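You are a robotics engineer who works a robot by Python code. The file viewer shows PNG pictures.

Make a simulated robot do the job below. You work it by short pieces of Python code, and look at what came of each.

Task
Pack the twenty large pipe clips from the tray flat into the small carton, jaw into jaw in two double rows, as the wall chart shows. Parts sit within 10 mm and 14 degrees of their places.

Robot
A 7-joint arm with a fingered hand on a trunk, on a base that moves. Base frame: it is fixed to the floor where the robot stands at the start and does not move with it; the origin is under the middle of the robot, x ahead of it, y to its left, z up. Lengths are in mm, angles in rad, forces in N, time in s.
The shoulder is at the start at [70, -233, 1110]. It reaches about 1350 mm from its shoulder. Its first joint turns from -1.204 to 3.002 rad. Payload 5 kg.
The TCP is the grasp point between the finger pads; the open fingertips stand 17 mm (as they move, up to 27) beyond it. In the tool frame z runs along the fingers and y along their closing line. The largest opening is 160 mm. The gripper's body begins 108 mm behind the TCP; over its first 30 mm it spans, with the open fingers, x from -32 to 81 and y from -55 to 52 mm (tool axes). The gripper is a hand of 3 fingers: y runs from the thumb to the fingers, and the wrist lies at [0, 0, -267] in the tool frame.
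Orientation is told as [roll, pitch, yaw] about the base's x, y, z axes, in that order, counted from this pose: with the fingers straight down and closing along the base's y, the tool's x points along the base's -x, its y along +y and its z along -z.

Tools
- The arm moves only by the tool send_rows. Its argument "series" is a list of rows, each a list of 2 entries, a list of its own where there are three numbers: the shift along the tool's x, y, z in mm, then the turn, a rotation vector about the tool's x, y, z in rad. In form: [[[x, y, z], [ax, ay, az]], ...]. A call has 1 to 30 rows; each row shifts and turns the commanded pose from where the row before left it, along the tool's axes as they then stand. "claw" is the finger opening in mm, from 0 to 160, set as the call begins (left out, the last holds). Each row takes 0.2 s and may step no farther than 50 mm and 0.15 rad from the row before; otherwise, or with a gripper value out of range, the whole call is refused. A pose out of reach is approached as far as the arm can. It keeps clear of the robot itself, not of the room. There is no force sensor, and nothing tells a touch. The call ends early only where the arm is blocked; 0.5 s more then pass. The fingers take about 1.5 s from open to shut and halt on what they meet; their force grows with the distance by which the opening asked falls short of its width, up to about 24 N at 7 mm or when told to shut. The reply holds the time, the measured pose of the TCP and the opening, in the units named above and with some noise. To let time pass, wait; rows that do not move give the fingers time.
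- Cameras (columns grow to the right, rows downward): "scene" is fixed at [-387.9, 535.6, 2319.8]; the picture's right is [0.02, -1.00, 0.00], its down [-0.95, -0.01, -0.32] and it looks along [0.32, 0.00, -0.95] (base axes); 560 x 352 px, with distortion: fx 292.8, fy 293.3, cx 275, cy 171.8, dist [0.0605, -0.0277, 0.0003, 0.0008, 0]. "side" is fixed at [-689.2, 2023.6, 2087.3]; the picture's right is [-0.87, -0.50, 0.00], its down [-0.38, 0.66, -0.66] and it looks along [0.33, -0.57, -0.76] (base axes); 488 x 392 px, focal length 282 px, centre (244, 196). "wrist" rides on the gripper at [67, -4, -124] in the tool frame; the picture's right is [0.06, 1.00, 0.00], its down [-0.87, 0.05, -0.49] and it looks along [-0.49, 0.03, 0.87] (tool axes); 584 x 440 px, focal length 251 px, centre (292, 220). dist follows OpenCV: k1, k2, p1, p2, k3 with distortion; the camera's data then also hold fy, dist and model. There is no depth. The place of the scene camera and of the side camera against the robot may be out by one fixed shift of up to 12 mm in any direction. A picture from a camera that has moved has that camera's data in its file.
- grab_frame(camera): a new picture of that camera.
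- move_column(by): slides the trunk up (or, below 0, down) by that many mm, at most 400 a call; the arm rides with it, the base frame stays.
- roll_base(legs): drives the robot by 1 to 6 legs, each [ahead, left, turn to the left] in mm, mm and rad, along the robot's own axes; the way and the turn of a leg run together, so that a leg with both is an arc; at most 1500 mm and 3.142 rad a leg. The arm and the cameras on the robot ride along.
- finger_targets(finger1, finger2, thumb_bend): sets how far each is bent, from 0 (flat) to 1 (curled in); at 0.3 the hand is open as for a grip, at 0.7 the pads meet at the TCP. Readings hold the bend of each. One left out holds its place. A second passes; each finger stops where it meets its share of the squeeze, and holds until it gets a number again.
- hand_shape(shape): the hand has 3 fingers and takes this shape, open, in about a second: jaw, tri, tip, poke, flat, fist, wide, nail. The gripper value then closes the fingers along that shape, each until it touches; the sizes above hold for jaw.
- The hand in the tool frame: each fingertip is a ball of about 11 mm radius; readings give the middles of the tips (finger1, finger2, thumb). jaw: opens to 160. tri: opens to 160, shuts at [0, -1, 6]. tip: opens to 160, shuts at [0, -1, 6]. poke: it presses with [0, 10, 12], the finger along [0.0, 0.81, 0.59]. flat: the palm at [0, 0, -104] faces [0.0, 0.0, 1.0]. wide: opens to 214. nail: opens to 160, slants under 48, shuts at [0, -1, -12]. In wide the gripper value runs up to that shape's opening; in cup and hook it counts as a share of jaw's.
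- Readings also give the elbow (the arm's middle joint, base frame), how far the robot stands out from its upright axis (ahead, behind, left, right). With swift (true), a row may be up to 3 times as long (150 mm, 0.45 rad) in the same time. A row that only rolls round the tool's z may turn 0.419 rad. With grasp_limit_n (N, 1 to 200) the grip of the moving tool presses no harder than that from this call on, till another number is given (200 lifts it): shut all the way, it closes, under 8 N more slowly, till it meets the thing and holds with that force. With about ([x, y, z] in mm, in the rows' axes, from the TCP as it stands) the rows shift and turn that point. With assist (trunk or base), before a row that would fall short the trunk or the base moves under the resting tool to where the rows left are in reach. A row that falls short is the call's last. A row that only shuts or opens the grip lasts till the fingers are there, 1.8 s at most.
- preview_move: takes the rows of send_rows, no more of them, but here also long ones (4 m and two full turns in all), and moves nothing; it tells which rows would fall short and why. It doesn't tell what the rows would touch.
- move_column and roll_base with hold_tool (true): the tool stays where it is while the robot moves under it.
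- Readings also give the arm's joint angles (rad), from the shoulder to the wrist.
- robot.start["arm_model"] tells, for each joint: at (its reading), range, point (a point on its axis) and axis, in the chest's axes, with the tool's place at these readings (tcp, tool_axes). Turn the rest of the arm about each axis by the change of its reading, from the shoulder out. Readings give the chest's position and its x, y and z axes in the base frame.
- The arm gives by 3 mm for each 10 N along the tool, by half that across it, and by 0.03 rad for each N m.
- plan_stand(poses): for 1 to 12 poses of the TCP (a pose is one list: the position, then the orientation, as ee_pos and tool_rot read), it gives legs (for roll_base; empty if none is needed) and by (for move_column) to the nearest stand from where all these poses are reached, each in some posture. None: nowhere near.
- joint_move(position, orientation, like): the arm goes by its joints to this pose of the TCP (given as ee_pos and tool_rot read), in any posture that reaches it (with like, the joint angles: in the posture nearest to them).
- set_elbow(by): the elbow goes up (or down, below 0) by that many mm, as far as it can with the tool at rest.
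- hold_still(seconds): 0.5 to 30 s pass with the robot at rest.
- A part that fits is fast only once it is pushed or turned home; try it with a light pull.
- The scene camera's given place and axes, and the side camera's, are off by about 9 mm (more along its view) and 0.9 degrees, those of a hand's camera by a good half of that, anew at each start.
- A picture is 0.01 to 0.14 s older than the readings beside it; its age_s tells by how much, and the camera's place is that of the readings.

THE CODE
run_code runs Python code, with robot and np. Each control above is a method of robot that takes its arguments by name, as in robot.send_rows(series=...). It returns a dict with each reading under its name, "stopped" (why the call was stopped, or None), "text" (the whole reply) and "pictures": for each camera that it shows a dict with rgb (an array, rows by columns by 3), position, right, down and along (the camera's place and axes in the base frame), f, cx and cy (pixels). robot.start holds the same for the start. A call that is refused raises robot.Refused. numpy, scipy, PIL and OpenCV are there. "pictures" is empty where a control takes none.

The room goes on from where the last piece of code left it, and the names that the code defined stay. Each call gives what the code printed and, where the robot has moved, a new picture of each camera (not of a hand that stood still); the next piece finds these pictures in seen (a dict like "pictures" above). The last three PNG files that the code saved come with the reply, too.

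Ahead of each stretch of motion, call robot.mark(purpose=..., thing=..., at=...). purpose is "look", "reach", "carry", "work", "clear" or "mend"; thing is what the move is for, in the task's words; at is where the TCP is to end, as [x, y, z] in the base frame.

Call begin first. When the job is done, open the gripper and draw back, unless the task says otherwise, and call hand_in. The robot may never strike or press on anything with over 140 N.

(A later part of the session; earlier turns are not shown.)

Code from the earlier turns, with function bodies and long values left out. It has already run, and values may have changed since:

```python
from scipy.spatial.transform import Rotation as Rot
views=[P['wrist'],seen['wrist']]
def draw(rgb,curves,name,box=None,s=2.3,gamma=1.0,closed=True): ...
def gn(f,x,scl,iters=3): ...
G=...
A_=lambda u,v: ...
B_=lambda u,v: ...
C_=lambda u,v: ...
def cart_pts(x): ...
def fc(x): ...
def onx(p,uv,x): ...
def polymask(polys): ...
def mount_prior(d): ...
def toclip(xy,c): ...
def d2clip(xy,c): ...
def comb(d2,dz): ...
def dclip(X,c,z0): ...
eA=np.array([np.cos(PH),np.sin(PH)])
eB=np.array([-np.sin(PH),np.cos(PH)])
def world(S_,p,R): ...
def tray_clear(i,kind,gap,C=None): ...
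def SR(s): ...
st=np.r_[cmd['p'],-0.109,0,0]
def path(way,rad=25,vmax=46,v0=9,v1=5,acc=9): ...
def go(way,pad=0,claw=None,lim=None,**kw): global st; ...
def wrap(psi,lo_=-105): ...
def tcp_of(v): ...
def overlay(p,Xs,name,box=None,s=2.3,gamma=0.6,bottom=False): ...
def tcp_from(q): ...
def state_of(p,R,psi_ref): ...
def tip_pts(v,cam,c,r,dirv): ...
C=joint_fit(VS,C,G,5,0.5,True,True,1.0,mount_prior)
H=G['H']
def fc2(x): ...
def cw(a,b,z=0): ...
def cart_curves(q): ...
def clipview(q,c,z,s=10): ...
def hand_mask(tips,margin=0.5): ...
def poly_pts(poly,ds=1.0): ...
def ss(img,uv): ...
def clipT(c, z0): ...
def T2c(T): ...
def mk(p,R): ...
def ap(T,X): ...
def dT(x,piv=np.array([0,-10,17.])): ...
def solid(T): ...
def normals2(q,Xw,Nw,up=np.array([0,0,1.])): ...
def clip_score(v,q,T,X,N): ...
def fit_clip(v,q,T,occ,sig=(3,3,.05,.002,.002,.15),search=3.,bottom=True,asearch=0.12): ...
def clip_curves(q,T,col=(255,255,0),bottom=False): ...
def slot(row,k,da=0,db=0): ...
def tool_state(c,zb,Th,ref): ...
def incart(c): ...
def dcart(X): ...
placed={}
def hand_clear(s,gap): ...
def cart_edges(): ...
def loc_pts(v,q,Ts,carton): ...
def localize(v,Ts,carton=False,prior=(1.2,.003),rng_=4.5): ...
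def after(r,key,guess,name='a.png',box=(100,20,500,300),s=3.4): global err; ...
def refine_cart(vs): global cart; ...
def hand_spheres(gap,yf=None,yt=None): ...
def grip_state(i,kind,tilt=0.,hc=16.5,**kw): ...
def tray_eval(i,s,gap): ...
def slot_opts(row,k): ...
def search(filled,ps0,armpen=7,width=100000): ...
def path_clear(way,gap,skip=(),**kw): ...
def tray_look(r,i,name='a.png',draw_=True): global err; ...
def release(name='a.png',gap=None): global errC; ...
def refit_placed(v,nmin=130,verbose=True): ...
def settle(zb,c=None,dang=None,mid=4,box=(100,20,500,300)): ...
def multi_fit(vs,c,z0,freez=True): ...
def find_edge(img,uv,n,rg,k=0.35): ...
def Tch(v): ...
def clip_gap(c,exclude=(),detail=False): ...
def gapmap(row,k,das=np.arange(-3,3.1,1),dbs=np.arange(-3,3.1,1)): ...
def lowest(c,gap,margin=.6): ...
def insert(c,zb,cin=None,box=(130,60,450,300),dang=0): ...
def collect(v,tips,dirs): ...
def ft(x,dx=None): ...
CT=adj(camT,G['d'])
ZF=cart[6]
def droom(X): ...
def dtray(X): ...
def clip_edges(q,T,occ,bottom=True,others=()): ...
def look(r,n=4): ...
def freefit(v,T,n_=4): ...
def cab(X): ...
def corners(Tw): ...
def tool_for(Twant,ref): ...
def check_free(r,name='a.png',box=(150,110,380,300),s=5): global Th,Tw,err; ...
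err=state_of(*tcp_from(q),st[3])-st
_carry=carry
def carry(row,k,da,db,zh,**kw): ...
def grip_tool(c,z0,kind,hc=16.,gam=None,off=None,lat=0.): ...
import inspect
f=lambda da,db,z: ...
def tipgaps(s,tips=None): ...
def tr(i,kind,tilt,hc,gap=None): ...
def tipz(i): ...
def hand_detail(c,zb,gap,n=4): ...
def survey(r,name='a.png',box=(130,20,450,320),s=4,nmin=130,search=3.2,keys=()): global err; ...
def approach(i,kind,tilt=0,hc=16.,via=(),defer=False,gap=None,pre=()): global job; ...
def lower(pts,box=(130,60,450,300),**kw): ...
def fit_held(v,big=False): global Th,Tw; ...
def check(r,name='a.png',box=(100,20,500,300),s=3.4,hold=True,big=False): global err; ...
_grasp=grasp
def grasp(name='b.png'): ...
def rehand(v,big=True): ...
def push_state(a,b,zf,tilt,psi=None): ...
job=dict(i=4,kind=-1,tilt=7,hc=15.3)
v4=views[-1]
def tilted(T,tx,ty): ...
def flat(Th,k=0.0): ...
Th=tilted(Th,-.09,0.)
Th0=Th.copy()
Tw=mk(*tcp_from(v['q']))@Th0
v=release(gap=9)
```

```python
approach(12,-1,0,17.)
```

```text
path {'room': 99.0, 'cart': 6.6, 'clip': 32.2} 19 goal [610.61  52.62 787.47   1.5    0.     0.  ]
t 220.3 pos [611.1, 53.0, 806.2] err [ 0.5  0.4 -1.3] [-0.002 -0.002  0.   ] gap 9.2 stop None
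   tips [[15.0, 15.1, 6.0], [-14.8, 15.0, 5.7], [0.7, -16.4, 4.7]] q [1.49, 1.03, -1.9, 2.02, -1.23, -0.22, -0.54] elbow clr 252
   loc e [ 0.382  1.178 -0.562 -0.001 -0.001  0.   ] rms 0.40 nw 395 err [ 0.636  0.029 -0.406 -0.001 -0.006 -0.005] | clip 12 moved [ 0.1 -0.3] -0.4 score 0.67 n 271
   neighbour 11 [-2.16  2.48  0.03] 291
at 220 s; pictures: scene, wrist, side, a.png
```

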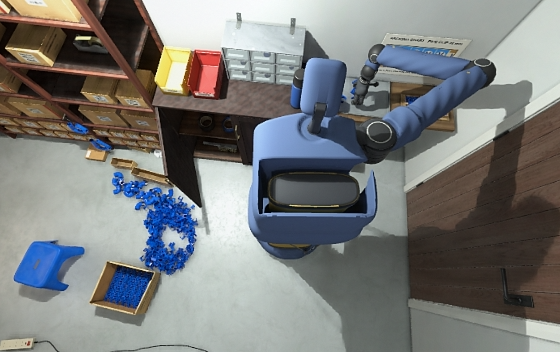

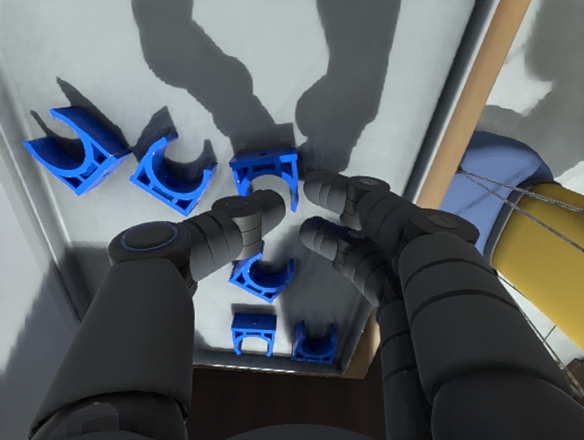

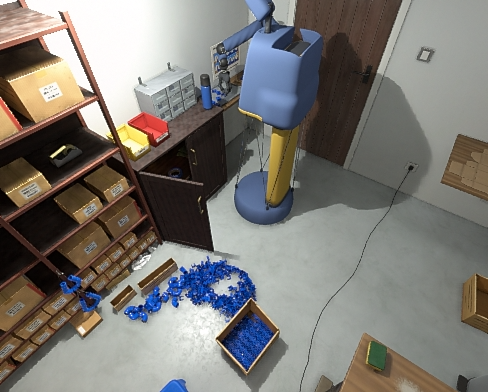

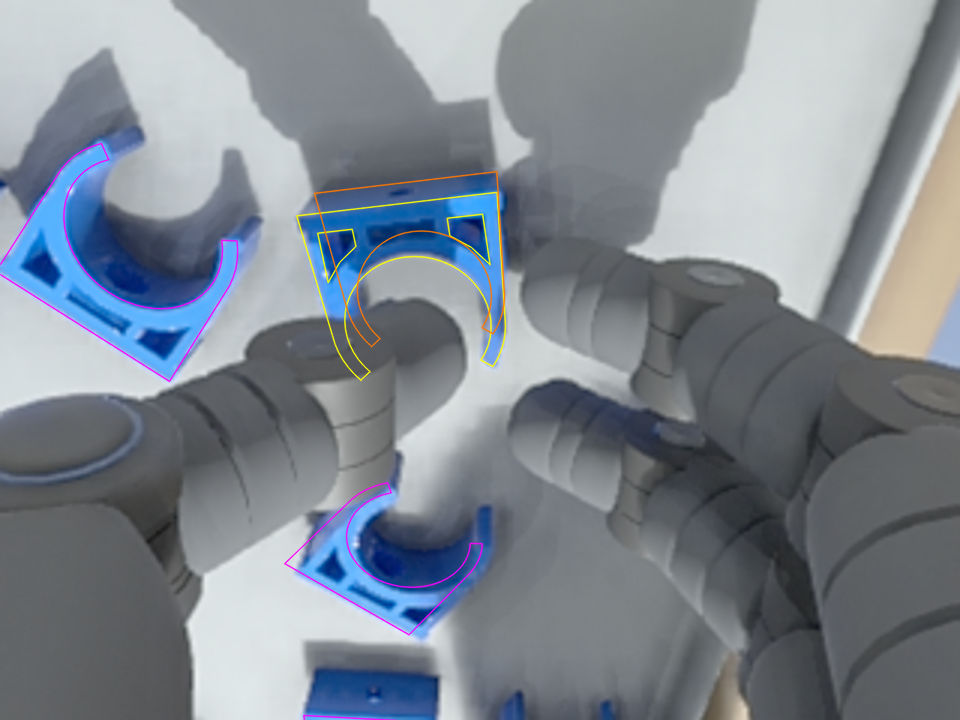

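```python
v=views[-1]
for j in (11,7,2,10,15):
    T,sc,n=fit_clip(v,v['q'],clipT(C[j],G['z0']),v['occ'],(2,2,.05,.002,.002,.05),2.4,True,.05);d=T2c(T)-C[j];d[2]=(d[2]+np.pi)%(2*np.pi)-np.pi;print(j,d.round(2),round(sc,2),n)
    if j==11 and sc>.4: C[j]+=d
grasp()
assert abs(Th[1,3]+16)<2.5 and abs(Th[0,3])<6
carry(4,1,4,.4,24);v=views[-1];rehand(v);refit_placed(v)
gapmap(4,1,np.arange(-1,10.1,2),np.arange(-3,3.1,1))
for da,db in((4,.4),(0,.4)):
    c=slot(4,1,da,db);print(da,db,lowest(c,1,.6),lowest(c,9,.3),clip_gap(c,detail=True))
```

```text
11 [-0.91  1.03  0.01] 0.63 291
7 [-0.05  0.06 -0.  ] 0.66 320
2 [-0.25  0.16  0.  ] 0.65 362
10 [ 0.21 -0.32  0.  ] 0.69 298
15 [-0.38  0.29 -0.03] 0.53 340
clear [115.9, 38.2, {}]
t 221.2 pos [609.0, 53.0, 786.6] err [-1.1  0.6 -1.3] [-0.002 -0.002  0.004] gap 9.2 stop None
   tips [[15.0, 15.1, 6.0], [-14.8, 15.0, 5.7], [0.7, -16.4, 4.7]] q [1.46, 1.02, -1.91, 2.0, -1.2, -0.24, -0.55] elbow clr 256
t 222.1 pos [610.0, 51.9, 787.1] err [-0.1 -0.5 -0.8] [-0.002 -0.004  0.004] gap 0.6 stop None
   tips [[14.1, 10.8, 6.4], [-15.3, 10.1, 5.7], [0.5, -13.1, 4.6]] q [1.46, 1.02, -1.91, 2.0, -1.2, -0.24, -0.56] elbow clr 254
   in hand [ -1.7 -16.3  23.1] ang 168.4 tilt [ 0.002 -0.007] score 0.55 n 218 moved [-0.9 -1.6]
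   hover gaps {'cart': 5.0, (1, 2): 29.0, (4, 0): 2.4, (1, 1): 28.3, (2, 2): 18.2, (2, 1): 14.4, (2, 0): 16.4, (4, 2): 1.5}
path {'room': 99.0, 'cart': 99.0, 'clip': 29.1} 19 hover [ 563.82 -313.77  812.83   -0.31   -0.      0.  ] {'room': np.float64(141.2), 'cart': np.float64(16.0), 'clips': np.float64(12.7)}
t 226.4 pos [564.0, -312.9, 812.5] err [ 0.2  0.9 -0.3] [0.001 0.001 0.005] gap 0.0 stop None
   tips [[14.9, 10.4, 5.4], [-15.3, 10.1, 5.7], [-0.1, -10.6, 4.6]] q [1.45, 1.45, -1.83, 1.68, -1.19, -0.06, 0.52] elbow clr 139
   loc e [-0.596  0.06   0.984  0.003  0.001  0.001] rms 0.25 nw 837 err [-0.283  0.713 -0.787  0.006  0.003  0.001]
   held [-22.9  33.6   3.1] z 23.7 in hand [ -2.4 -15.7  23. ] top x 7.1 ang 165.4 tilt [-0.007  0.008] score 0.74 n 199
   held [-22.9  33.6   3.3] z 23.7 in hand [ -2.4 -15.7  23. ] top x 7.2 ang 165.3 tilt [-0.008  0.013] score 0.74 n 200
   refit (1, 2) [28.3  9.8  0.2] score 0.74 n 182
   refit (4, 0) [-27.4  75.6  -1.2] score 0.90 n 138
   refit (4, 4) [-27.7 -97.8  -1.5] score 0.53 n 211
   refit (1, 1) [27.  54.8 -1.7] score 0.68 n 159
   refit (4, 3) [-27.7 -53.5  -0.2] score 0.61 n 212
   refit (4, 2) [-27.5 -10.   -0.1] score 0.62 n 192
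      db [-3. -2. -1.  0.  1.  2.  3.]
da -1.0  [-2.  -1.1 -0.1 -0.  -0.  -0.  -0.6]
da  1.0  [-2.  -1.2 -0.1  1.1  1.6  0.6 -0.6]
da  3.0  [-1.9 -0.9  0.3  1.2  1.8  0.8 -0.5]
da  5.0  [-1.9 -0.9  0.4  1.4  1.8  0.8 -0.5]
da  7.0  [-1.8 -0.9  0.4  1.4  1.7  0.7 -0.4]
da  9.0  [-1.6 -0.6  0.6  1.6  1.9  0.9 -0.3]
4 0.4 11.800000000000002 9.800000000000002 {'cart': 5.0, (1, 2): 29.0, (4, 0): 2.4, (1, 1): 27.9, (2, 2): 18.2, (2, 1): 14.4, (2, 0): 16.4, (4, 2): 1.7}
0 0.4 12.300000000000004 11.300000000000002 {'cart': 1.0, (1, 2): 32.9, (4, 0): 2.2, (1, 1): 31.7, (2, 2): 21.8, (2, 1): 18.4, (2, 0): 20.1, (4, 2): 1.5}
at 226 s; pictures: scene, wrist, side, b.png, a.png
```

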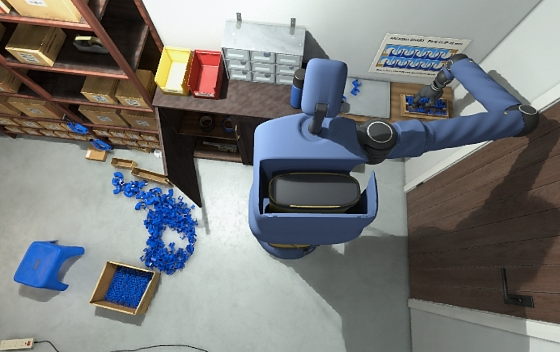

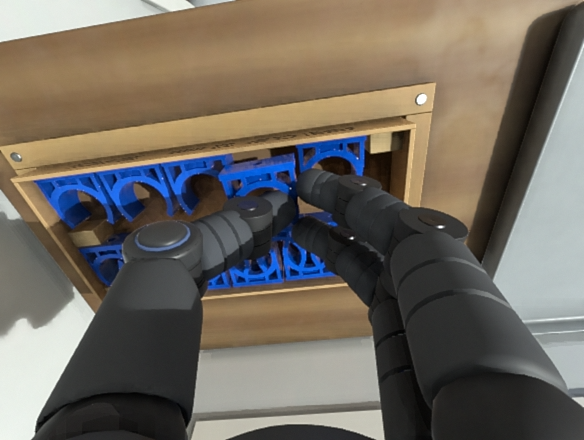

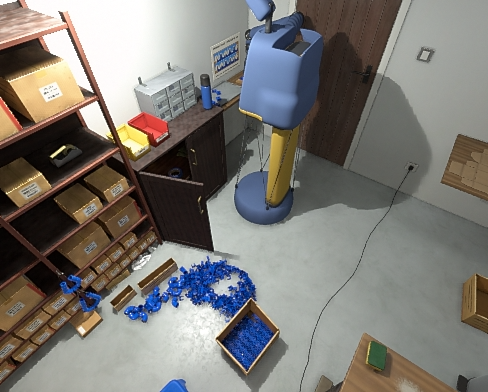

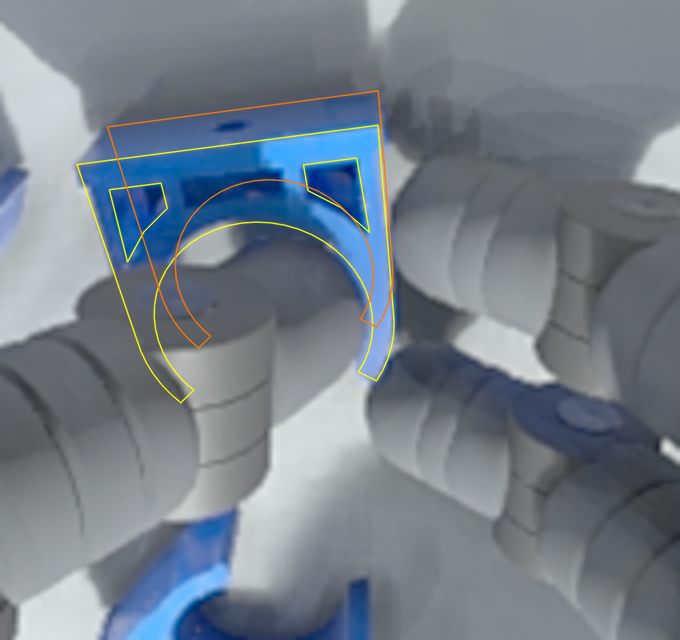

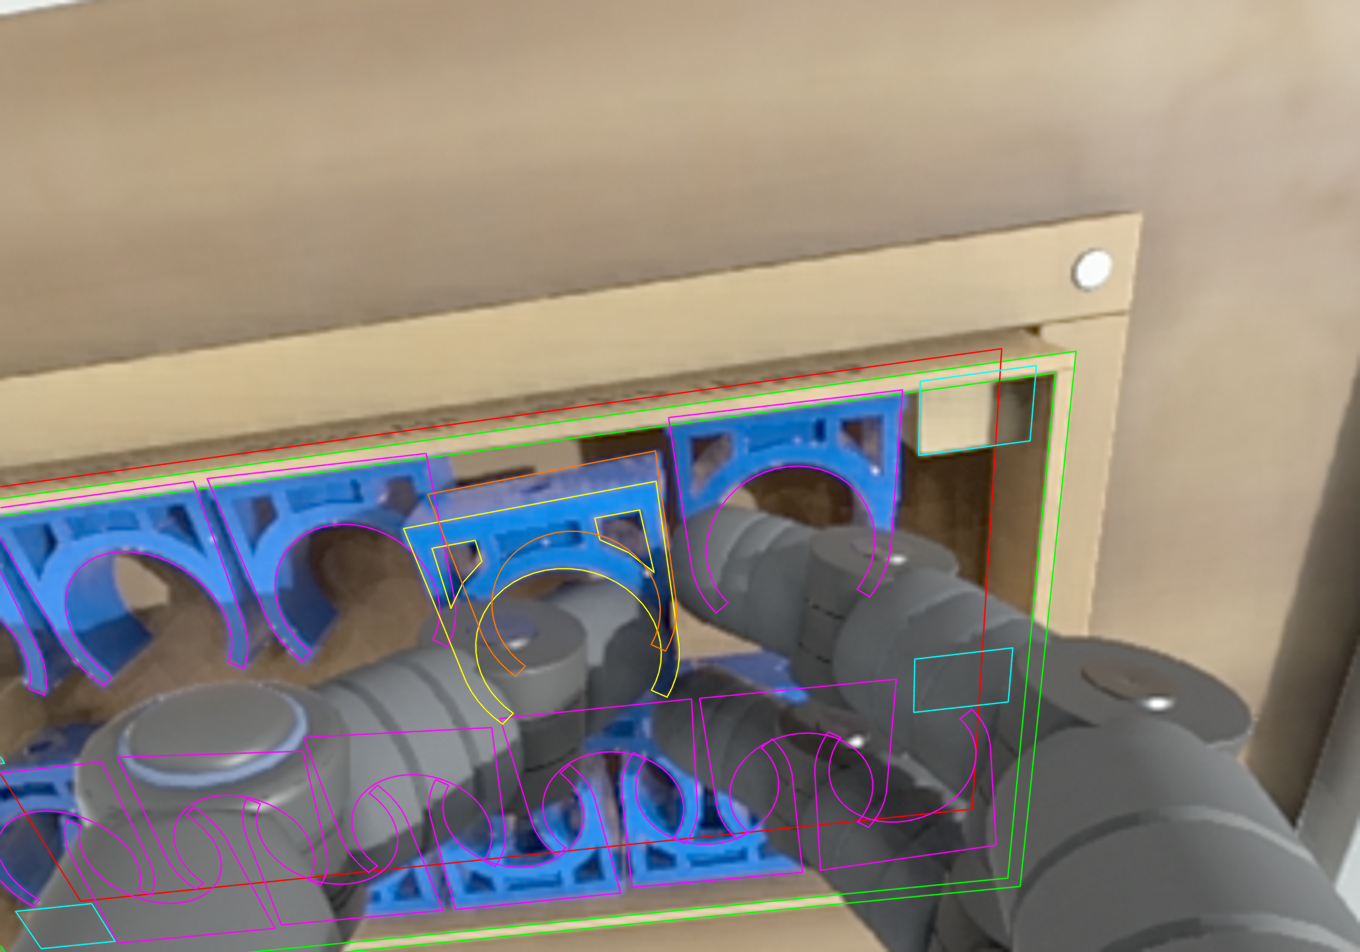

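```python
v=lower([(3,.4,19.6)],box=(170,90,380,260))
```

```text
t 227.5 pos [562.8, -314.6, 807.0] err [-0.2  0.  -1.6] [ 0.004 -0.001  0.004] gap 0.0 stop None
   tips [[14.9, 10.4, 5.4], [-15.3, 10.1, 5.7], [-0.1, -10.6, 4.6]] q [1.44, 1.46, -1.83, 1.67, -1.18, -0.06, 0.58] elbow clr 139
   loc e [-1.973  1.273 -0.034  0.003  0.001  0.002] rms 0.26 nw 842 err [ 0.054  0.563 -0.807  0.005  0.004  0.001]
   held [-23.8  32.7   0.2] z 19.6 in hand [ -2.6 -15.6  22.8] top x 7.1 ang 165.0 tilt [0.005 0.007] score 0.74 n 199
   gaps {'cart': 4.4, (1, 2): 29.4, (4, 0): 2.5, (1, 1): 28.5, (2, 2): 18.6, (2, 1): 14.8, (2, 0): 17.0, (4, 2): 1.6}
at 228 s; pictures: scene, wrist, side, a.png
```

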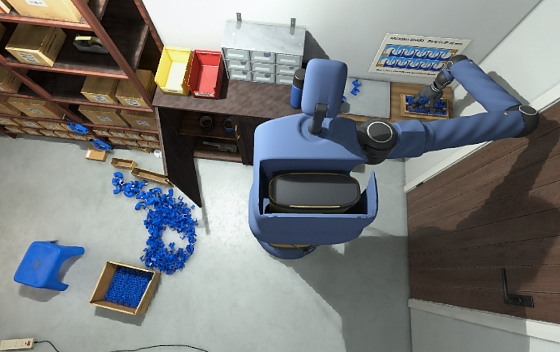

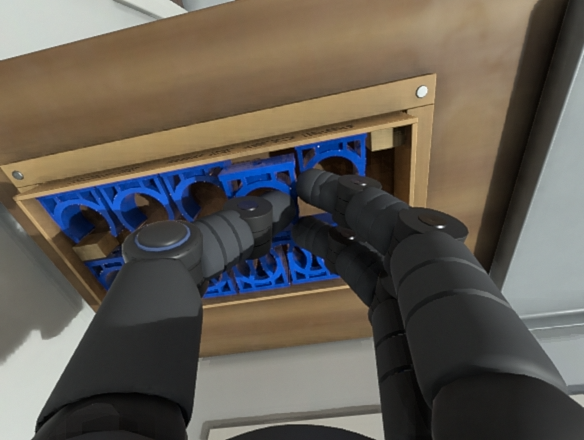

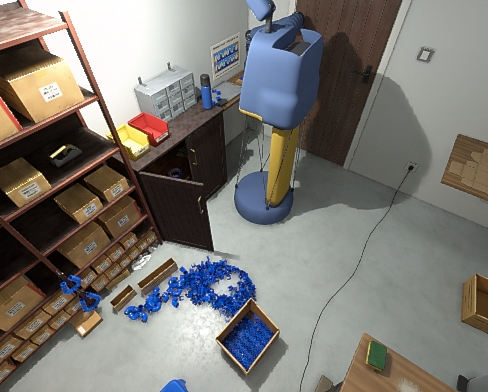

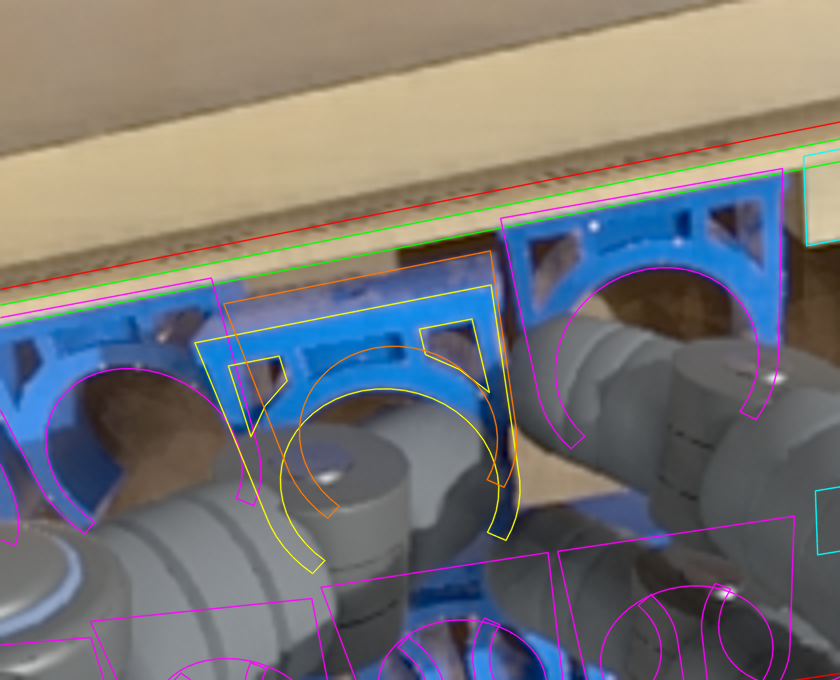

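```python
Th0=Th.copy()
v=lower([(3.3,.5,14),(-.3,.4,12.2)],box=(170,90,380,260))
```

```text
t 228.6 pos [560.1, -312.4, 802.1] err [0.7 1.8 0.9] [ 0.005 -0.007  0.002] gap 0.0 stop None
   tips [[14.9, 10.4, 5.4], [-15.3, 10.1, 5.7], [-0.1, -10.6, 4.6]] q [1.43, 1.46, -1.83, 1.67, -1.17, -0.06, 0.58] elbow clr 138
   loc e [-1.129  0.445 -0.187  0.003 -0.001  0.003] rms 0.26 nw 859 err [ 0.297  0.858  0.054  0.001  0.005 -0.002]
   held [-27.5  32.6  -0.9] z 13.0 in hand [ -2.6 -16.1  22.8] top x 7.1 ang 165.6 tilt [0.006 0.009] score 0.62 n 202
   gaps {'cart': 0.5, (1, 2): 33.4, (4, 0): 2.0, (1, 1): 31.6, (2, 2): 22.1, (2, 1): 18.8, (2, 0): 20.3, (4, 2): 1.7}
at 229 s; pictures: scene, wrist, side, a.png
```

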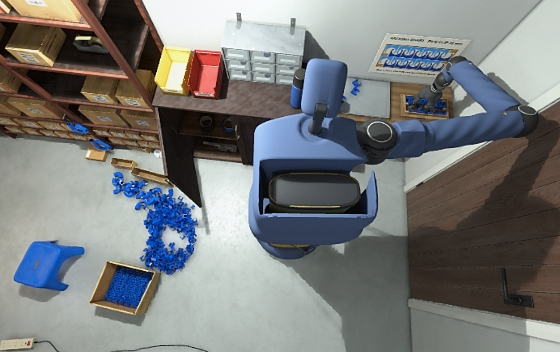

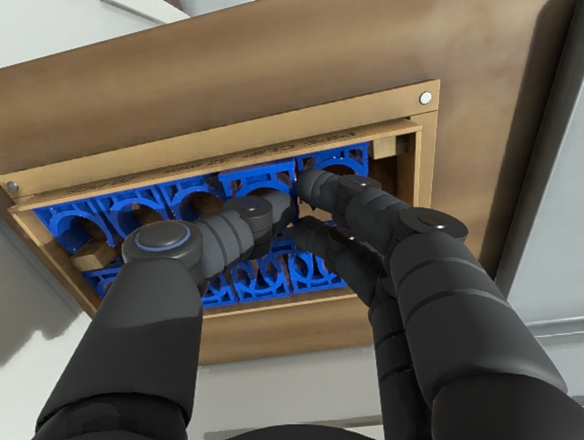

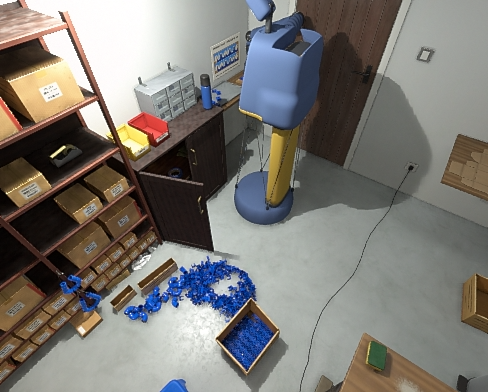

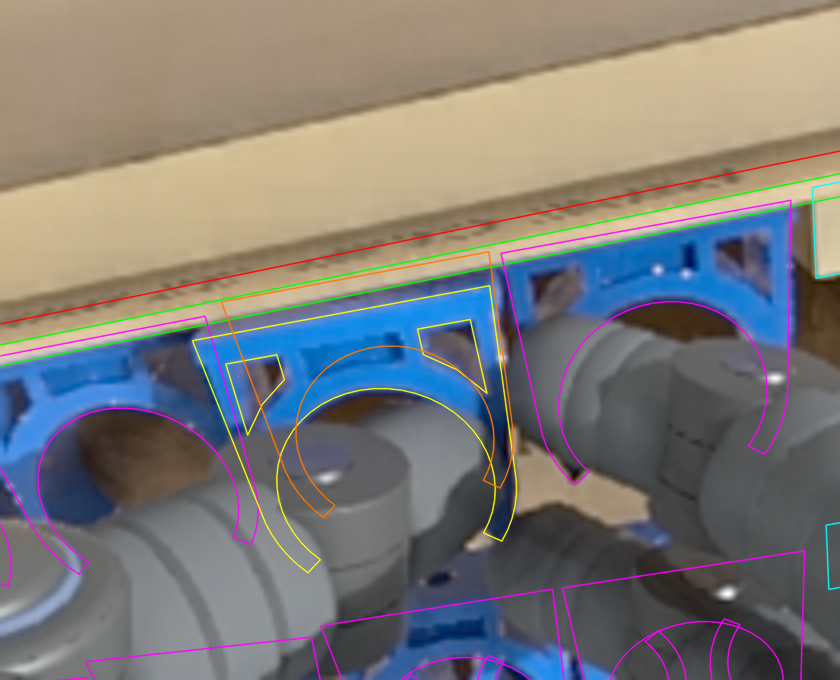

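```python
v=release(gap=10);refit_placed(v,120)
s0=st+err*[1,1,1,1,0,0];print(tipgaps(s0))
```

```text
t 229.9 pos [559.9, -312.5, 801.9] err [0.5 1.7 0.7] [ 0.005 -0.005  0.002] gap 8.5 stop None
   tips [[15.6, 14.6, 6.3], [-15.4, 15.0, 5.7], [0.5, -15.9, 4.8]] q [1.43, 1.46, -1.83, 1.67, -1.17, -0.06, 0.58] elbow clr 138
   free fit: z -0.1 tilt [0.019 0.027] score 0.83
   placed (4, 1) [-26.2  33.2  -0.9] score 0.82 n 170
   refit (1, 3) [ 28.  -34.9  -0. ] score 0.72 n 126
   refit (1, 2) [28.4  9.5  0.7] score 0.70 n 253
   refit (4, 0) [-27.3  77.1  -0.6] score 0.81 n 120
   refit (4, 4) [-27.4 -97.5  -0.5] score 0.54 n 190
   refit (1, 1) [26.6 53.8  0.9] score 0.71 n 189
   refit (4, 3) [-27.9 -53.7  -0.5] score 0.57 n 161
   refit (2, 1) [30.4 32.5 -0.9] score 0.65 n 201
   refit (4, 2) [-27.6 -10.4  -0.5] score 0.64 n 147
   refit (4, 1) [-26.1  33.2  -0.8] score 0.83 n 166
[{'cart': 7.8, '(4, 0)': 1.2}, {'cart': 32.6, '(4, 0)': 4.3, '(2, 0)': 5.7}, {'cart': 14.5}]
at 230 s; pictures: scene, wrist, side, a.png
```

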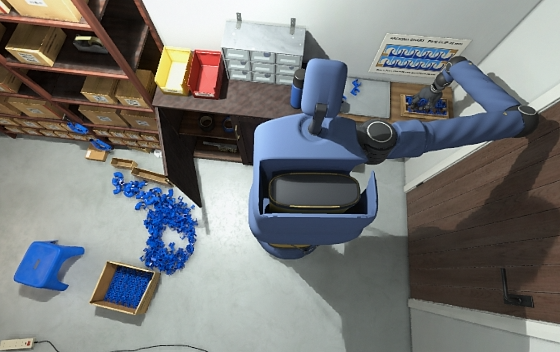

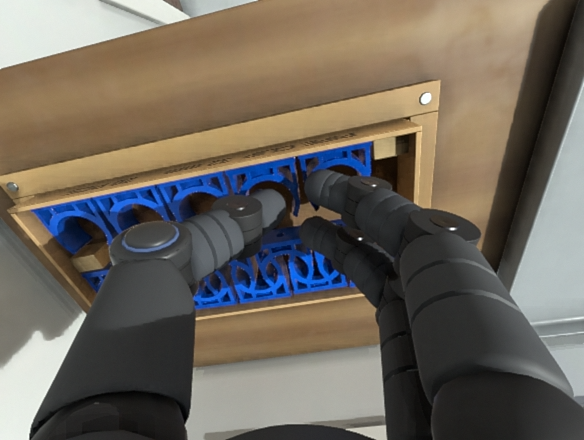

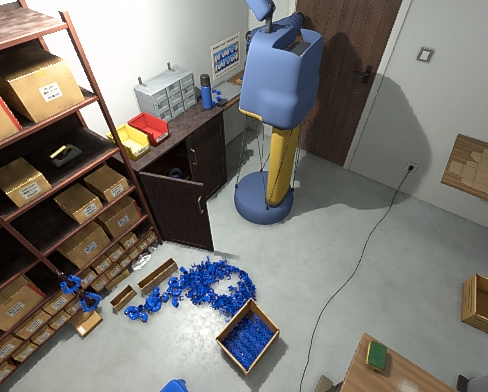

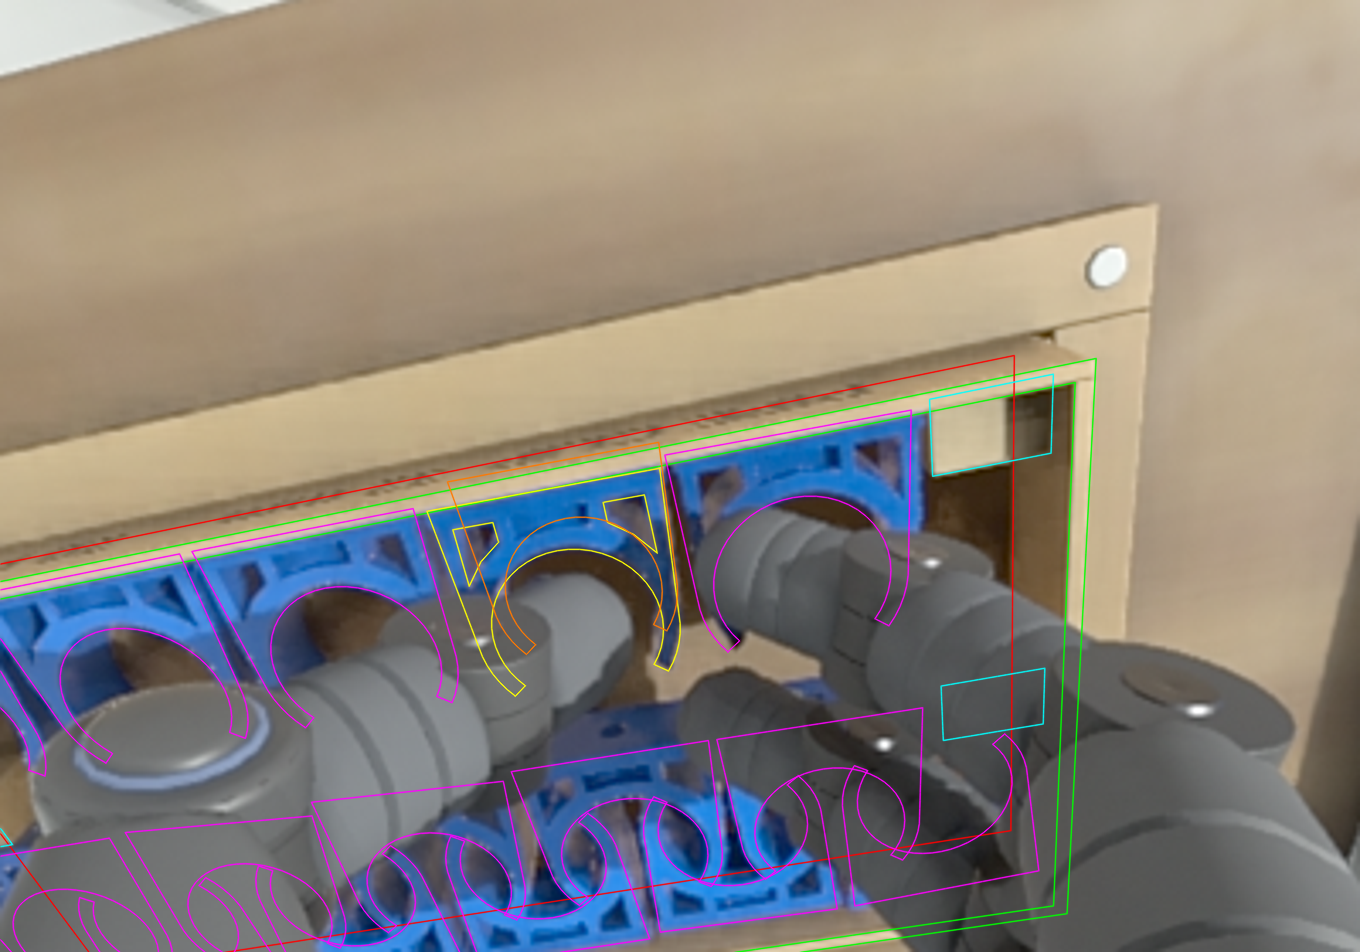

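```python
for _ in range(2):
    T,sc,n=fit_clip(v,v['q'],clipT(placed[(4,0)],ZF),v['occ'],(2,2,.05,.002,.002,.06),1.8,True,.06);placed[(4,0)]=T2c(T);print(incart(T2c(T)),sc,n)
from scipy.optimize import minimize
def best(row,k,x0=(0,0,0),w=.15):
    f=lambda x:-clip_gap(slot(row,k,x[0],x[1])+[0,0,np.radians(x[2])],[(row,k)])+w*abs(x[2])*.3
    R=[minimize(f,np.array(x0)+d,method='Nelder-Mead',options=dict(xatol=.05,fatol=.01,initial_simplex=np.array(x0)+d+np.r_[np.zeros((1,3)),np.eye(3)*1.5])) for d in(np.zeros(3),np.r_[1,-1,0.],np.r_[1,1,0.])]
    x=min(R,key=lambda r:r.fun).x;return x,clip_gap(slot(row,k,x[0],x[1])+[0,0,np.radians(x[2])],[(row,k)],True)
for k in (4,3,2,1,0):
    x,g=best(3,k);print(k,x.round(1),{a:b for a,b in g.items() if b<6})
print({k:incart(c).tolist() for k,c in placed.items()})
```

```text
[-27.3  77.3  -0.5] 0.8259383597943019 123
[-27.3  77.3  -0.5] 0.8254504890473798 122
4 [ 0.  -0.7 -0.3] {'cart': 2.9, (2, 4): 2.8, (2, 3): 2.1, (4, 4): 2.1, (4, 3): 2.1}
3 [ 0.1  0.4 -0.3] {(2, 3): 4.1, (2, 2): 2.4, (4, 3): 2.4, (4, 2): 2.4}
2 [ 1.   1.6 -0.5] {(2, 2): 3.3, (2, 1): 2.4, (4, 2): 2.4, (4, 1): 2.4}
1 [ 1.6  0.1 -0.8] {(4, 0): 2.4, (2, 1): 2.4, (2, 0): 2.4, (4, 1): 2.4}
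0 [-1.  -1.3 -0. ] {'cart': 1.7, (4, 0): 1.9, (2, 0): 5.5}
{(1, 4): [28.6, -78.2, -0.4], (1, 3): [28.0, -34.9, -0.4], (1, 2): [28.4, 9.5, 0.6], (2, 4): [29.5, -98.9, -0.4], (2, 3): [30.7, -56.0, -5.4], (1, 0): [26.4, 97.5, 3.2], (4, 0): [-27.3, 77.3, -0.5], (4, 4): [-27.5, -97.6, -0.7], (1, 1): [26.8, 54.0, 0.0], (2, 2): [30.6, -12.9, -4.0], (4, 3): [-27.8, -53.6, -0.3], (2, 1): [30.4, 32.4, -0.9], (2, 0): [31.2, 74.9, -1.1], (4, 2): [-27.6, -10.2, -0.5], (4, 1): [-26.1, 33.2, -0.8]}
at 230 s; pictures: none, as the robot has not moved
```

```python
for i,k,t,h in[(15,0,0,17.3),(15,1,0,17.3),(15,-1,0,17.3),(10,1,0,17.),(10,0,0,17),(7,0,0,17.3),(11,0,0,17.3),(2,0,4,17.),(2,1,0,17),(2,1,4,17)]: tr(i,k,t,h)
print([ {a:round(b) for a,b in slot_opts(3,k).items()} for k in range(5)])
ThB=mk(np.array([0.1,-21.8,23.5]),np.array([[1,0,0],[0,-1,0],[0,0,-1.]]))
for k,(da,db) in {4:(0,-.7),2:(1,1.6),1:(1.6,0),0:(-1,-1.3)}.items():
    for zb in (11.5,12.5,13.5,14.5):
        s=tool_state(slot(3,k,da,db),ZF+zb,ThB,np.radians(-96));print(k,zb,round(np.degrees(s[3])),{a:float(b) for a,b in hand_clear(s,8).items()},{a:float(b) for a,b in hand_clear(s,19).items()})
print(robot.start['arm_model'] if 0 else [j['range'] for j in robot.start['arm_model']['joints']] if 'joints' in robot.start['arm_model'] else robot.start['arm_model'].keys())
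```

```text
15 0 tilt 0 hc 17.3 psi -8 room 11.1 tray 2.6 {}
15 1 tilt 0 hc 17.3 psi 93 room 57.2 tray -1.7 {}
15 -1 tilt 0 hc 17.3 psi 251 room 14.5 tray 28.0 {10: -7.2}
10 1 tilt 0 hc 17.0 psi -83 room 3.8 tray 15.1 {}
10 0 tilt 0 hc 17 psi 176 room 36.6 tray 30.0 {11: 3.3}
7 0 tilt 0 hc 17.3 psi -40 room 44.3 tray 41.9 {}
11 0 tilt 0 hc 17.3 psi -38 room 99.9 tray 73.0 {}
2 0 tilt 4 hc 17.0 psi 36 room 5.8 tray 13.3 {7: -9.7}
2 1 tilt 0 hc 17 psi 137 room -26.9 tray 14.6 {}
2 1 tilt 4 hc 17 psi 137 room -18.0 tray 15.0 {}
[{-1: 164}, {0: -96, 1: 4, -1: 164}, {0: -96, 1: 4, -1: 164}, {0: -96, 1: 4, -1: 164}, {0: -96, 1: 4}]
4 11.5 -96 {'room': 48.5, 'cart': 6.4, 'clips': 0.3} {'room': 48.5, 'cart': 9.9, 'clips': 0.2}
4 12.5 -96 {'room': 48.5, 'cart': 7.1, 'clips': 1.3} {'room': 48.5, 'cart': 10.5, 'clips': 1.2}
4 13.5 -96 {'room': 48.5, 'cart': 7.8, 'clips': 2.3} {'room': 48.5, 'cart': 11.1, 'clips': 2.2}
4 14.5 -96 {'room': 48.5, 'cart': 8.5, 'clips': 3.3} {'room': 48.5, 'cart': 11.7, 'clips': 3.2}
2 11.5 -96 {'room': 112.6, 'cart': 19.8, 'clips': 0.3} {'room': 110.4, 'cart': 15.6, 'clips': 0.1}
2 12.5 -96 {'room': 112.6, 'cart': 20.3, 'clips': 1.2} {'room': 110.4, 'cart': 16.1, 'clips': 1.1}
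2 13.5 -96 {'room': 112.6, 'cart': 20.8, 'clips': 2.2} {'room': 110.4, 'cart': 16.6, 'clips': 2.1}
2 14.5 -96 {'room': 112.6, 'cart': 21.4, 'clips': 3.2} {'room': 110.4, 'cart': 17.1, 'clips': 3.1}
1 11.5 -96 {'room': 112.0, 'cart': 20.3, 'clips': 0.2} {'room': 109.8, 'cart': 16.2, 'clips': 0.1}
1 12.5 -96 {'room': 112.0, 'cart': 20.8, 'clips': 1.2} {'room': 109.8, 'cart': 16.6, 'clips': 1.1}
1 13.5 -96 {'room': 112.0, 'cart': 21.3, 'clips': 2.2} {'room': 109.8, 'cart': 17.1, 'clips': 2.1}
1 14.5 -96 {'room': 112.0, 'cart': 21.9, 'clips': 3.2} {'room': 109.8, 'cart': 17.6, 'clips': 3.1}
0 11.5 -96 {'room': 114.7, 'cart': -1.0, 'clips': 0.0} {'room': 112.5, 'cart': -1.0, 'clips': 0.0}
0 12.5 -96 {'room': 114.7, 'cart': -0.6, 'clips': 1.0} {'room': 112.5, 'cart': -0.6, 'clips': 1.0}
0 13.5 -96 {'room': 114.7, 'cart': -0.1, 'clips': 2.0} {'room': 112.5, 'cart': -0.1, 'clips': 2.0}
0 14.5 -96 {'room': 114.7, 'cart': 0.4, 'clips': 3.0} {'room': 112.5, 'cart': 0.4, 'clips': 3.0}
dict_keys(['at', 'range', 'point', 'axis', 'slides', 'tcp', 'tool_axes'])
at 230 s; pictures: none, as the robot has not moved
```

```python
print(eA,eB)
print(robot.start['arm_model']['range'])
g=grip_state(10,1,0,17.);S_=hand_spheres(10);X=world(S_,g[:3],SR(g));d=droom(X)-S_[:,3]
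for j in np.argsort(d)[:4]: print(S_[j].round(1),X[j].round(0),d[j].round(1))
print(C[[10,15,11,7,2]].round(2))
```

```text
[ 0.99406538 -0.10878429] [0.10878429 0.99406538]
[[-1.15192, 2.96706], [-0.40143, 2.56563], [-2.56563, 2.56563], [0.03491, 2.51327], [-1.46608, 1.46608], [-2.00713, 2.00713], [-3.00197, 3.00197]]
[  69.   10. -120.   13.] [669. 282. 907.] 3.8
[  69.  -18. -120.   13.] [641. 279. 907.] 9.9
[  69.   10. -138.   13.] [669. 282. 925.] 15.5
[  69.  -18. -138.   13.] [641. 279. 925.] 19.4
[[650.23 213.68   1.5 ]
 [588.91 208.83  -1.7 ]
 [630.73 118.18  -2.23]
 [683.57  34.06  -2.27]
 [753.11  18.24  -0.94]]
at 230 s; pictures: none, as the robot has not moved
```

```python
def grip_state(i,kind,tilt=0.,hc=16.5,**kw):
    lat=job.get('lat',0.) if job.get('i')==i else 0.
    p,ps=grip_tool(C[i],G['z0'],kind,hc,lat=lat,**kw);s=np.r_[p,wrap(ps),0,0]
    t=np.atleast_1d(np.array(tilt,float));t=np.r_[t,0][:2]   # lean toward the robot, lean to the right
    if t.any():
        s[4:]=-eB*np.radians(t[0])+eA*np.radians(t[1]);s[:3]=p+[0,0,-6.]-SR(s)[:,2]*6
    return s
for t in(0,3,5,7):
    tr(10,1,(0,t),17.);tr(15,0,(0,t),17.3)
    job=dict(i=10,kind=1,tilt=(0,t),hc=17.);print(tipz(10));job=dict(i=15,kind=0,tilt=(0,t),hc=17.3);print(tipz(15))
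```

```text
10 1 tilt (0, 0) hc 17.0 psi -83 room 3.8 tray 15.1 {}
15 0 tilt (0, 0) hc 17.3 psi -8 room 11.1 tray 2.6 {}
[17.2 17.2 17.9]
[17.5 17.5 18.2]
10 1 tilt (0, 3) hc 17.0 psi -83 room 11.3 tray 15.3 {}
15 0 tilt (0, 3) hc 17.3 psi -8 room 14.2 tray 3.6 {}
[18.1 16.6 17.7]
[18.3 18.3 17.4]
10 1 tilt (0, 5) hc 17.0 psi -83 room 16.4 tray 15.5 {}
15 0 tilt (0, 5) hc 17.3 psi -8 room 16.4 tray 4.3 {}
[18.8 16.2 17.6]
[18.9 18.8 16.8]
10 1 tilt (0, 7) hc 17.0 psi -83 room 21.4 tray 15.7 {}
15 0 tilt (0, 7) hc 17.3 psi -8 room 18.6 tray 5.0 {}
[19.4 15.8 17.5]
[19.4 19.3 16.3]
at 230 s; pictures: none, as the robot has not moved
```

```python
def grip_state(i,kind,tilt=0.,hc=16.5,**kw):
    own=job.get('i')==i;lat=job.get('lat',0.) if own else 0.;lean=job.get('lean',0.) if own else 0.
    p,ps=grip_tool(C[i],G['z0'],kind,hc,lat=lat,**kw);s=np.r_[p,wrap(ps),0,0]
    if tilt or lean:
        s[4:]=-eB*np.radians(tilt)+eA*np.radians(lean);s[:3]=p+[0,0,-6.]-SR(s)[:,2]*6
    return s
src=inspect.getsource(approach).replace('pre=()):','pre=(),lean=0.,lat=0.):').replace("job=dict(i=i,","job=dict(lean=lean,lat=lat,i=i,");exec(src)
src=inspect.getsource(_carry).replace('def carry(','def _carry(').replace("T0=Th if job['tilt'] else flat(Th)","T0=flat(Th)");exec(src)
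approach(15,0,0,17.3)
```

```text
path {'room': 11.1, 'cart': 12.5, 'clip': 28.6} 18 goal [591.74 230.14 787.77  -0.13   0.     0.  ]
t 233.9 pos [592.1, 230.9, 806.7] err [ 0.4  0.8 -0.8] [ 0.    -0.004  0.007] gap 17.5 stop None
   tips [[15.2, 20.2, 6.4], [-14.5, 19.7, 6.4], [-0.7, -21.1, 4.2]] q [1.52, 0.72, -1.96, 2.09, -1.22, -0.25, 1.47] elbow clr 384
   loc e [ 0.831 -1.941 -1.002 -0.     0.001  0.   ] rms 0.37 nw 117 err [-0.219 -0.798 -1.204  0.007 -0.002 -0.001] | clip 15 moved [-0.1  0.2] -0.6 score 0.47 n 258
at 234 s; pictures: scene, wrist, side, a.png
```

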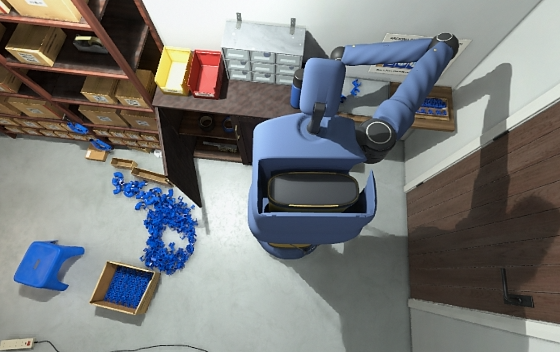

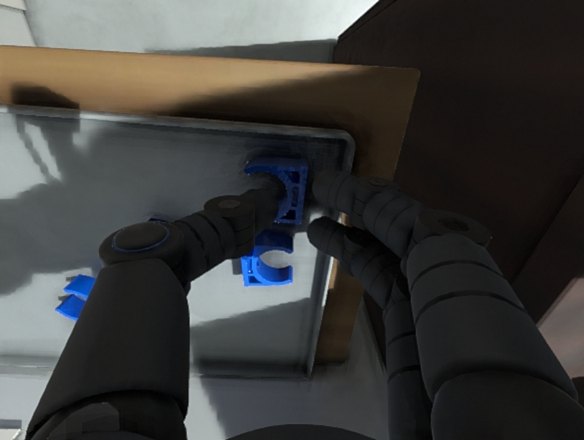

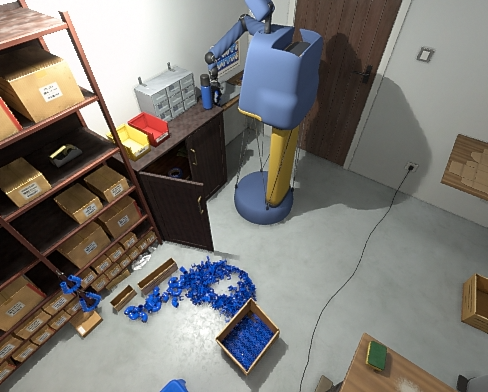

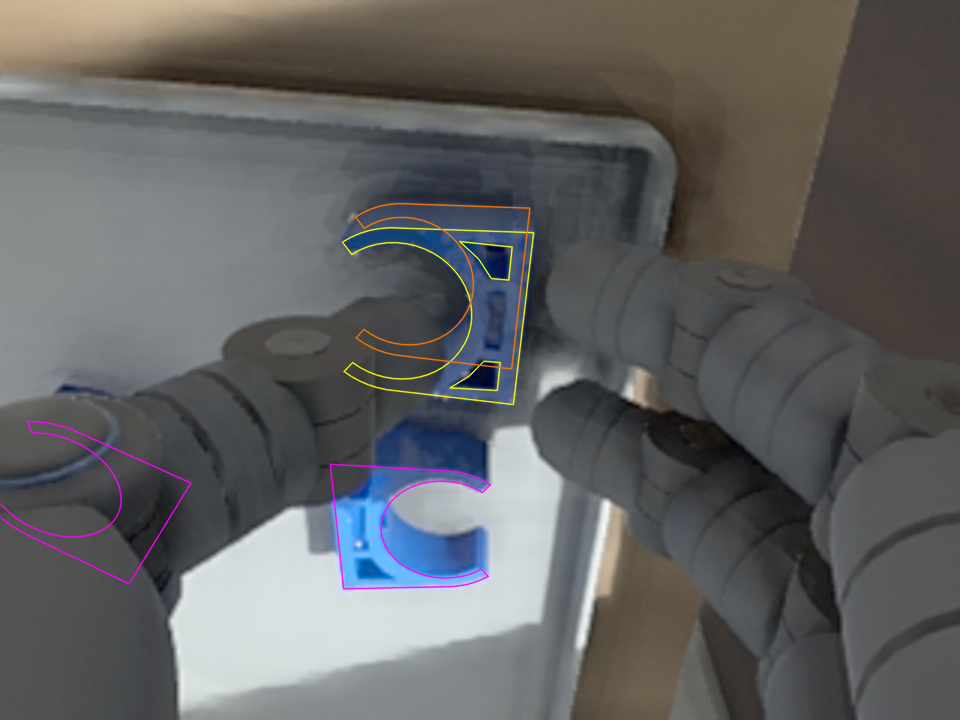

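```python
src=inspect.getsource(_grasp).replace('def grasp(','def _grasp(').replace('if len(gone)<15','if len(gone)<18').replace("gone.add(i)","gone.add(i);v['q']=q;print('   loc',v.get('e',np.zeros(1)).round(3),v.get('nw'),'z err %.1f'%(tcp_from(q)[0][2]-g[2]))");exec(src)
job['hc']=17.1
grasp()
```

```text
clear [10.8, 2.3, {}]
t 234.8 pos [591.7, 230.9, 787.4] err [-0.4 -0.2 -1.4] [ 0.001 -0.001  0.005] gap 17.5 stop None
   tips [[15.3, 19.0, 6.3], [-14.5, 19.7, 6.4], [-0.7, -21.1, 4.2]] q [1.49, 0.71, -1.97, 2.07, -1.2, -0.26, 1.46] elbow clr 388
t 236.1 pos [592.1, 231.0, 787.6] err [ 0.  -0.1 -1.2] [ 0.002 -0.001  0.002] gap 6.5 stop None
   tips [[15.2, 14.9, 6.9], [-14.8, 14.8, 6.6], [0.6, -13.5, 4.9]] q [1.49, 0.71, -1.97, 2.07, -1.2, -0.27, 1.46] elbow clr 387
   loc [ 0.317 -0.218 -0.92   0.002  0.001 -0.   ] 73.45928849615032 z err 0.1
   in hand [ -0.3 -21.1  23.3] ang -90.9 tilt [0.    0.001] score 0.33 n 193 moved [0.5 0.9]
at 236 s; pictures: scene, wrist, side, b.png
```

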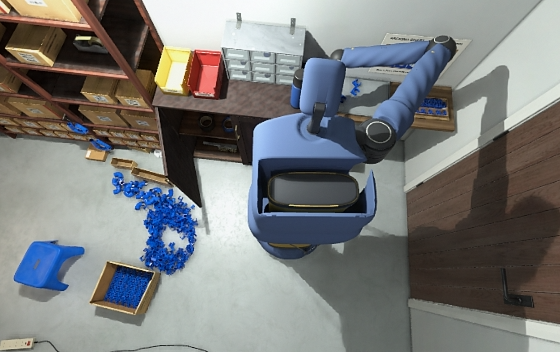

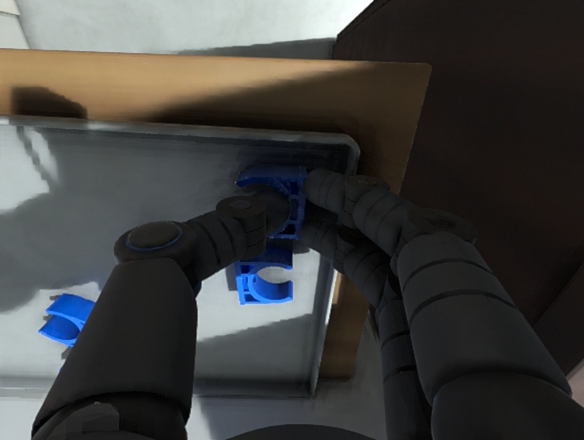

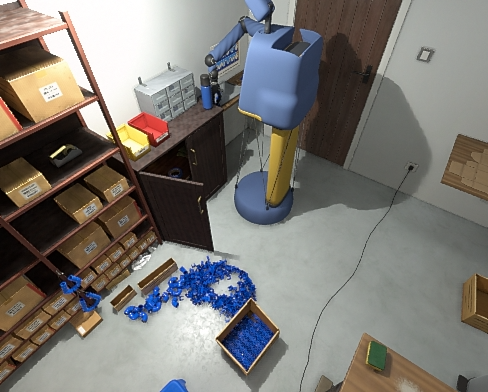

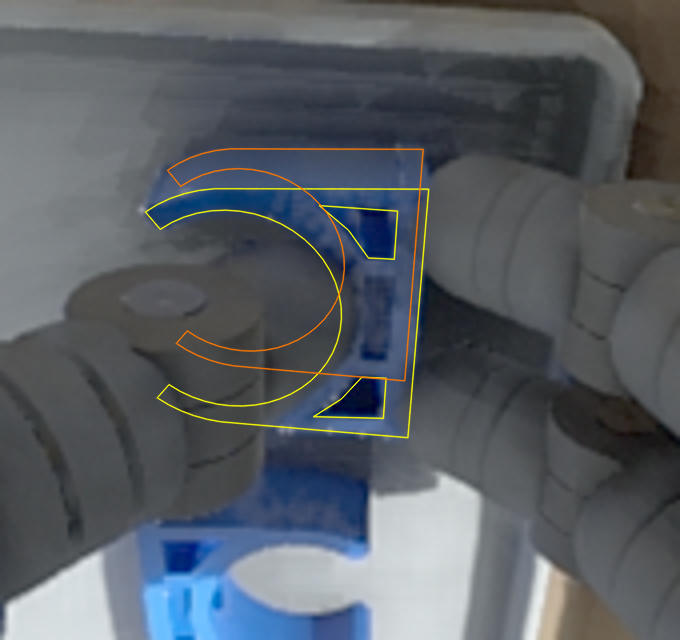

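```python
carry(3,4,0.2,-.7,23);v=views[-1];rehand(v);refit_placed(v)
x,g=best(3,4);print(x.round(1),g)
gapmap(3,4,np.arange(-3,3.1,1),np.arange(-4,3.1,1))
```

```text
hover gaps {'cart': 3.1, (1, 4): 17.0, (1, 3): 17.4, (2, 4): 2.6, (2, 3): 1.9, (4, 4): 2.2, (4, 3): 2.1, (4, 2): 27.3}
path {'room': 13.3, 'cart': 14.2, 'clip': 20.4} 21 hover [ 565.37 -440.28  811.89   -1.7    -0.     -0.  ] {'room': np.float64(46.9), 'cart': np.float64(14.2), 'clips': np.float64(11.6)}
t 240.8 pos [567.6, -439.9, 809.2] err [ 2.2  0.4 -2.7] [-0.    -0.003  0.006] gap 6.9 stop None
   tips [[15.4, 15.0, 6.2], [-14.8, 14.8, 6.6], [0.6, -13.5, 4.9]] q [1.55, 1.45, -1.96, 1.4, -1.16, 0.06, 1.66] elbow clr 144
   loc e [-0.961  0.739  1.342  0.002 -0.     0.   ] rms 0.37 nw 564 err [-0.174  0.451 -1.322  0.007  0.003 -0.001]
   held [-28.2 -75.7  -0.1] z 22.2 in hand [  0.4 -21.5  23.1] top x 0.1 ang -90.6 tilt [-0.025  0.004] score 0.59 n 193
   held [-28.1 -75.7   0.2] z 22.2 in hand [  0.5 -21.3  23. ] top x 0.1 ang -90.8 tilt [-0.032  0.007] score 0.59 n 192
   refit (1, 3) [ 28.  -34.7  -1.3] score 0.71 n 257
   refit (1, 2) [28.5  9.2  0.7] score 0.75 n 184
   refit (2, 3) [ 30.7 -55.8  -4.6] score 0.77 n 138
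   refit (2, 2) [ 30.6 -12.8  -4.5] score 0.71 n 257
   refit (4, 3) [-28.1 -53.4   0.1] score 0.61 n 257
   refit (4, 2) [-27.9 -10.8  -0.4] score 0.82 n 257
[ 0.1 -0.7 -0. ] {'cart': 3.1, (1, 4): 17.1, (1, 3): 17.4, (2, 4): 2.6, (2, 3): 2.1, (4, 4): 2.1, (4, 3): 2.1, (4, 2): 26.9}
      db [-4. -3. -2. -1.  0.  1.  2.  3.]
da -3.0  [-2.5 -1.8 -1.2 -0.8 -1.1 -1.5 -2.1 -2.6]
da -2.0  [-1.8 -1.1 -0.5  0.2 -0.3 -0.8 -1.2 -1.7]
da -1.0  [-1.3 -0.4  0.5  1.1  0.8  0.3 -0.4 -1. ]
da  0.0  [-0.7  0.2  1.1  1.9  1.6  1.2  0.6 -0.3]
da  1.0  [-0.1  0.9  1.3  1.3  1.3  1.3  1.2  0.3]
da  2.0  [-0.1  0.3  0.3  0.3  0.3  0.3  0.3  0.3]
da  3.0  [-1. -1. -1. -1. -1. -1. -1. -1.]
at 241 s; pictures: scene, wrist, side, a.png
```

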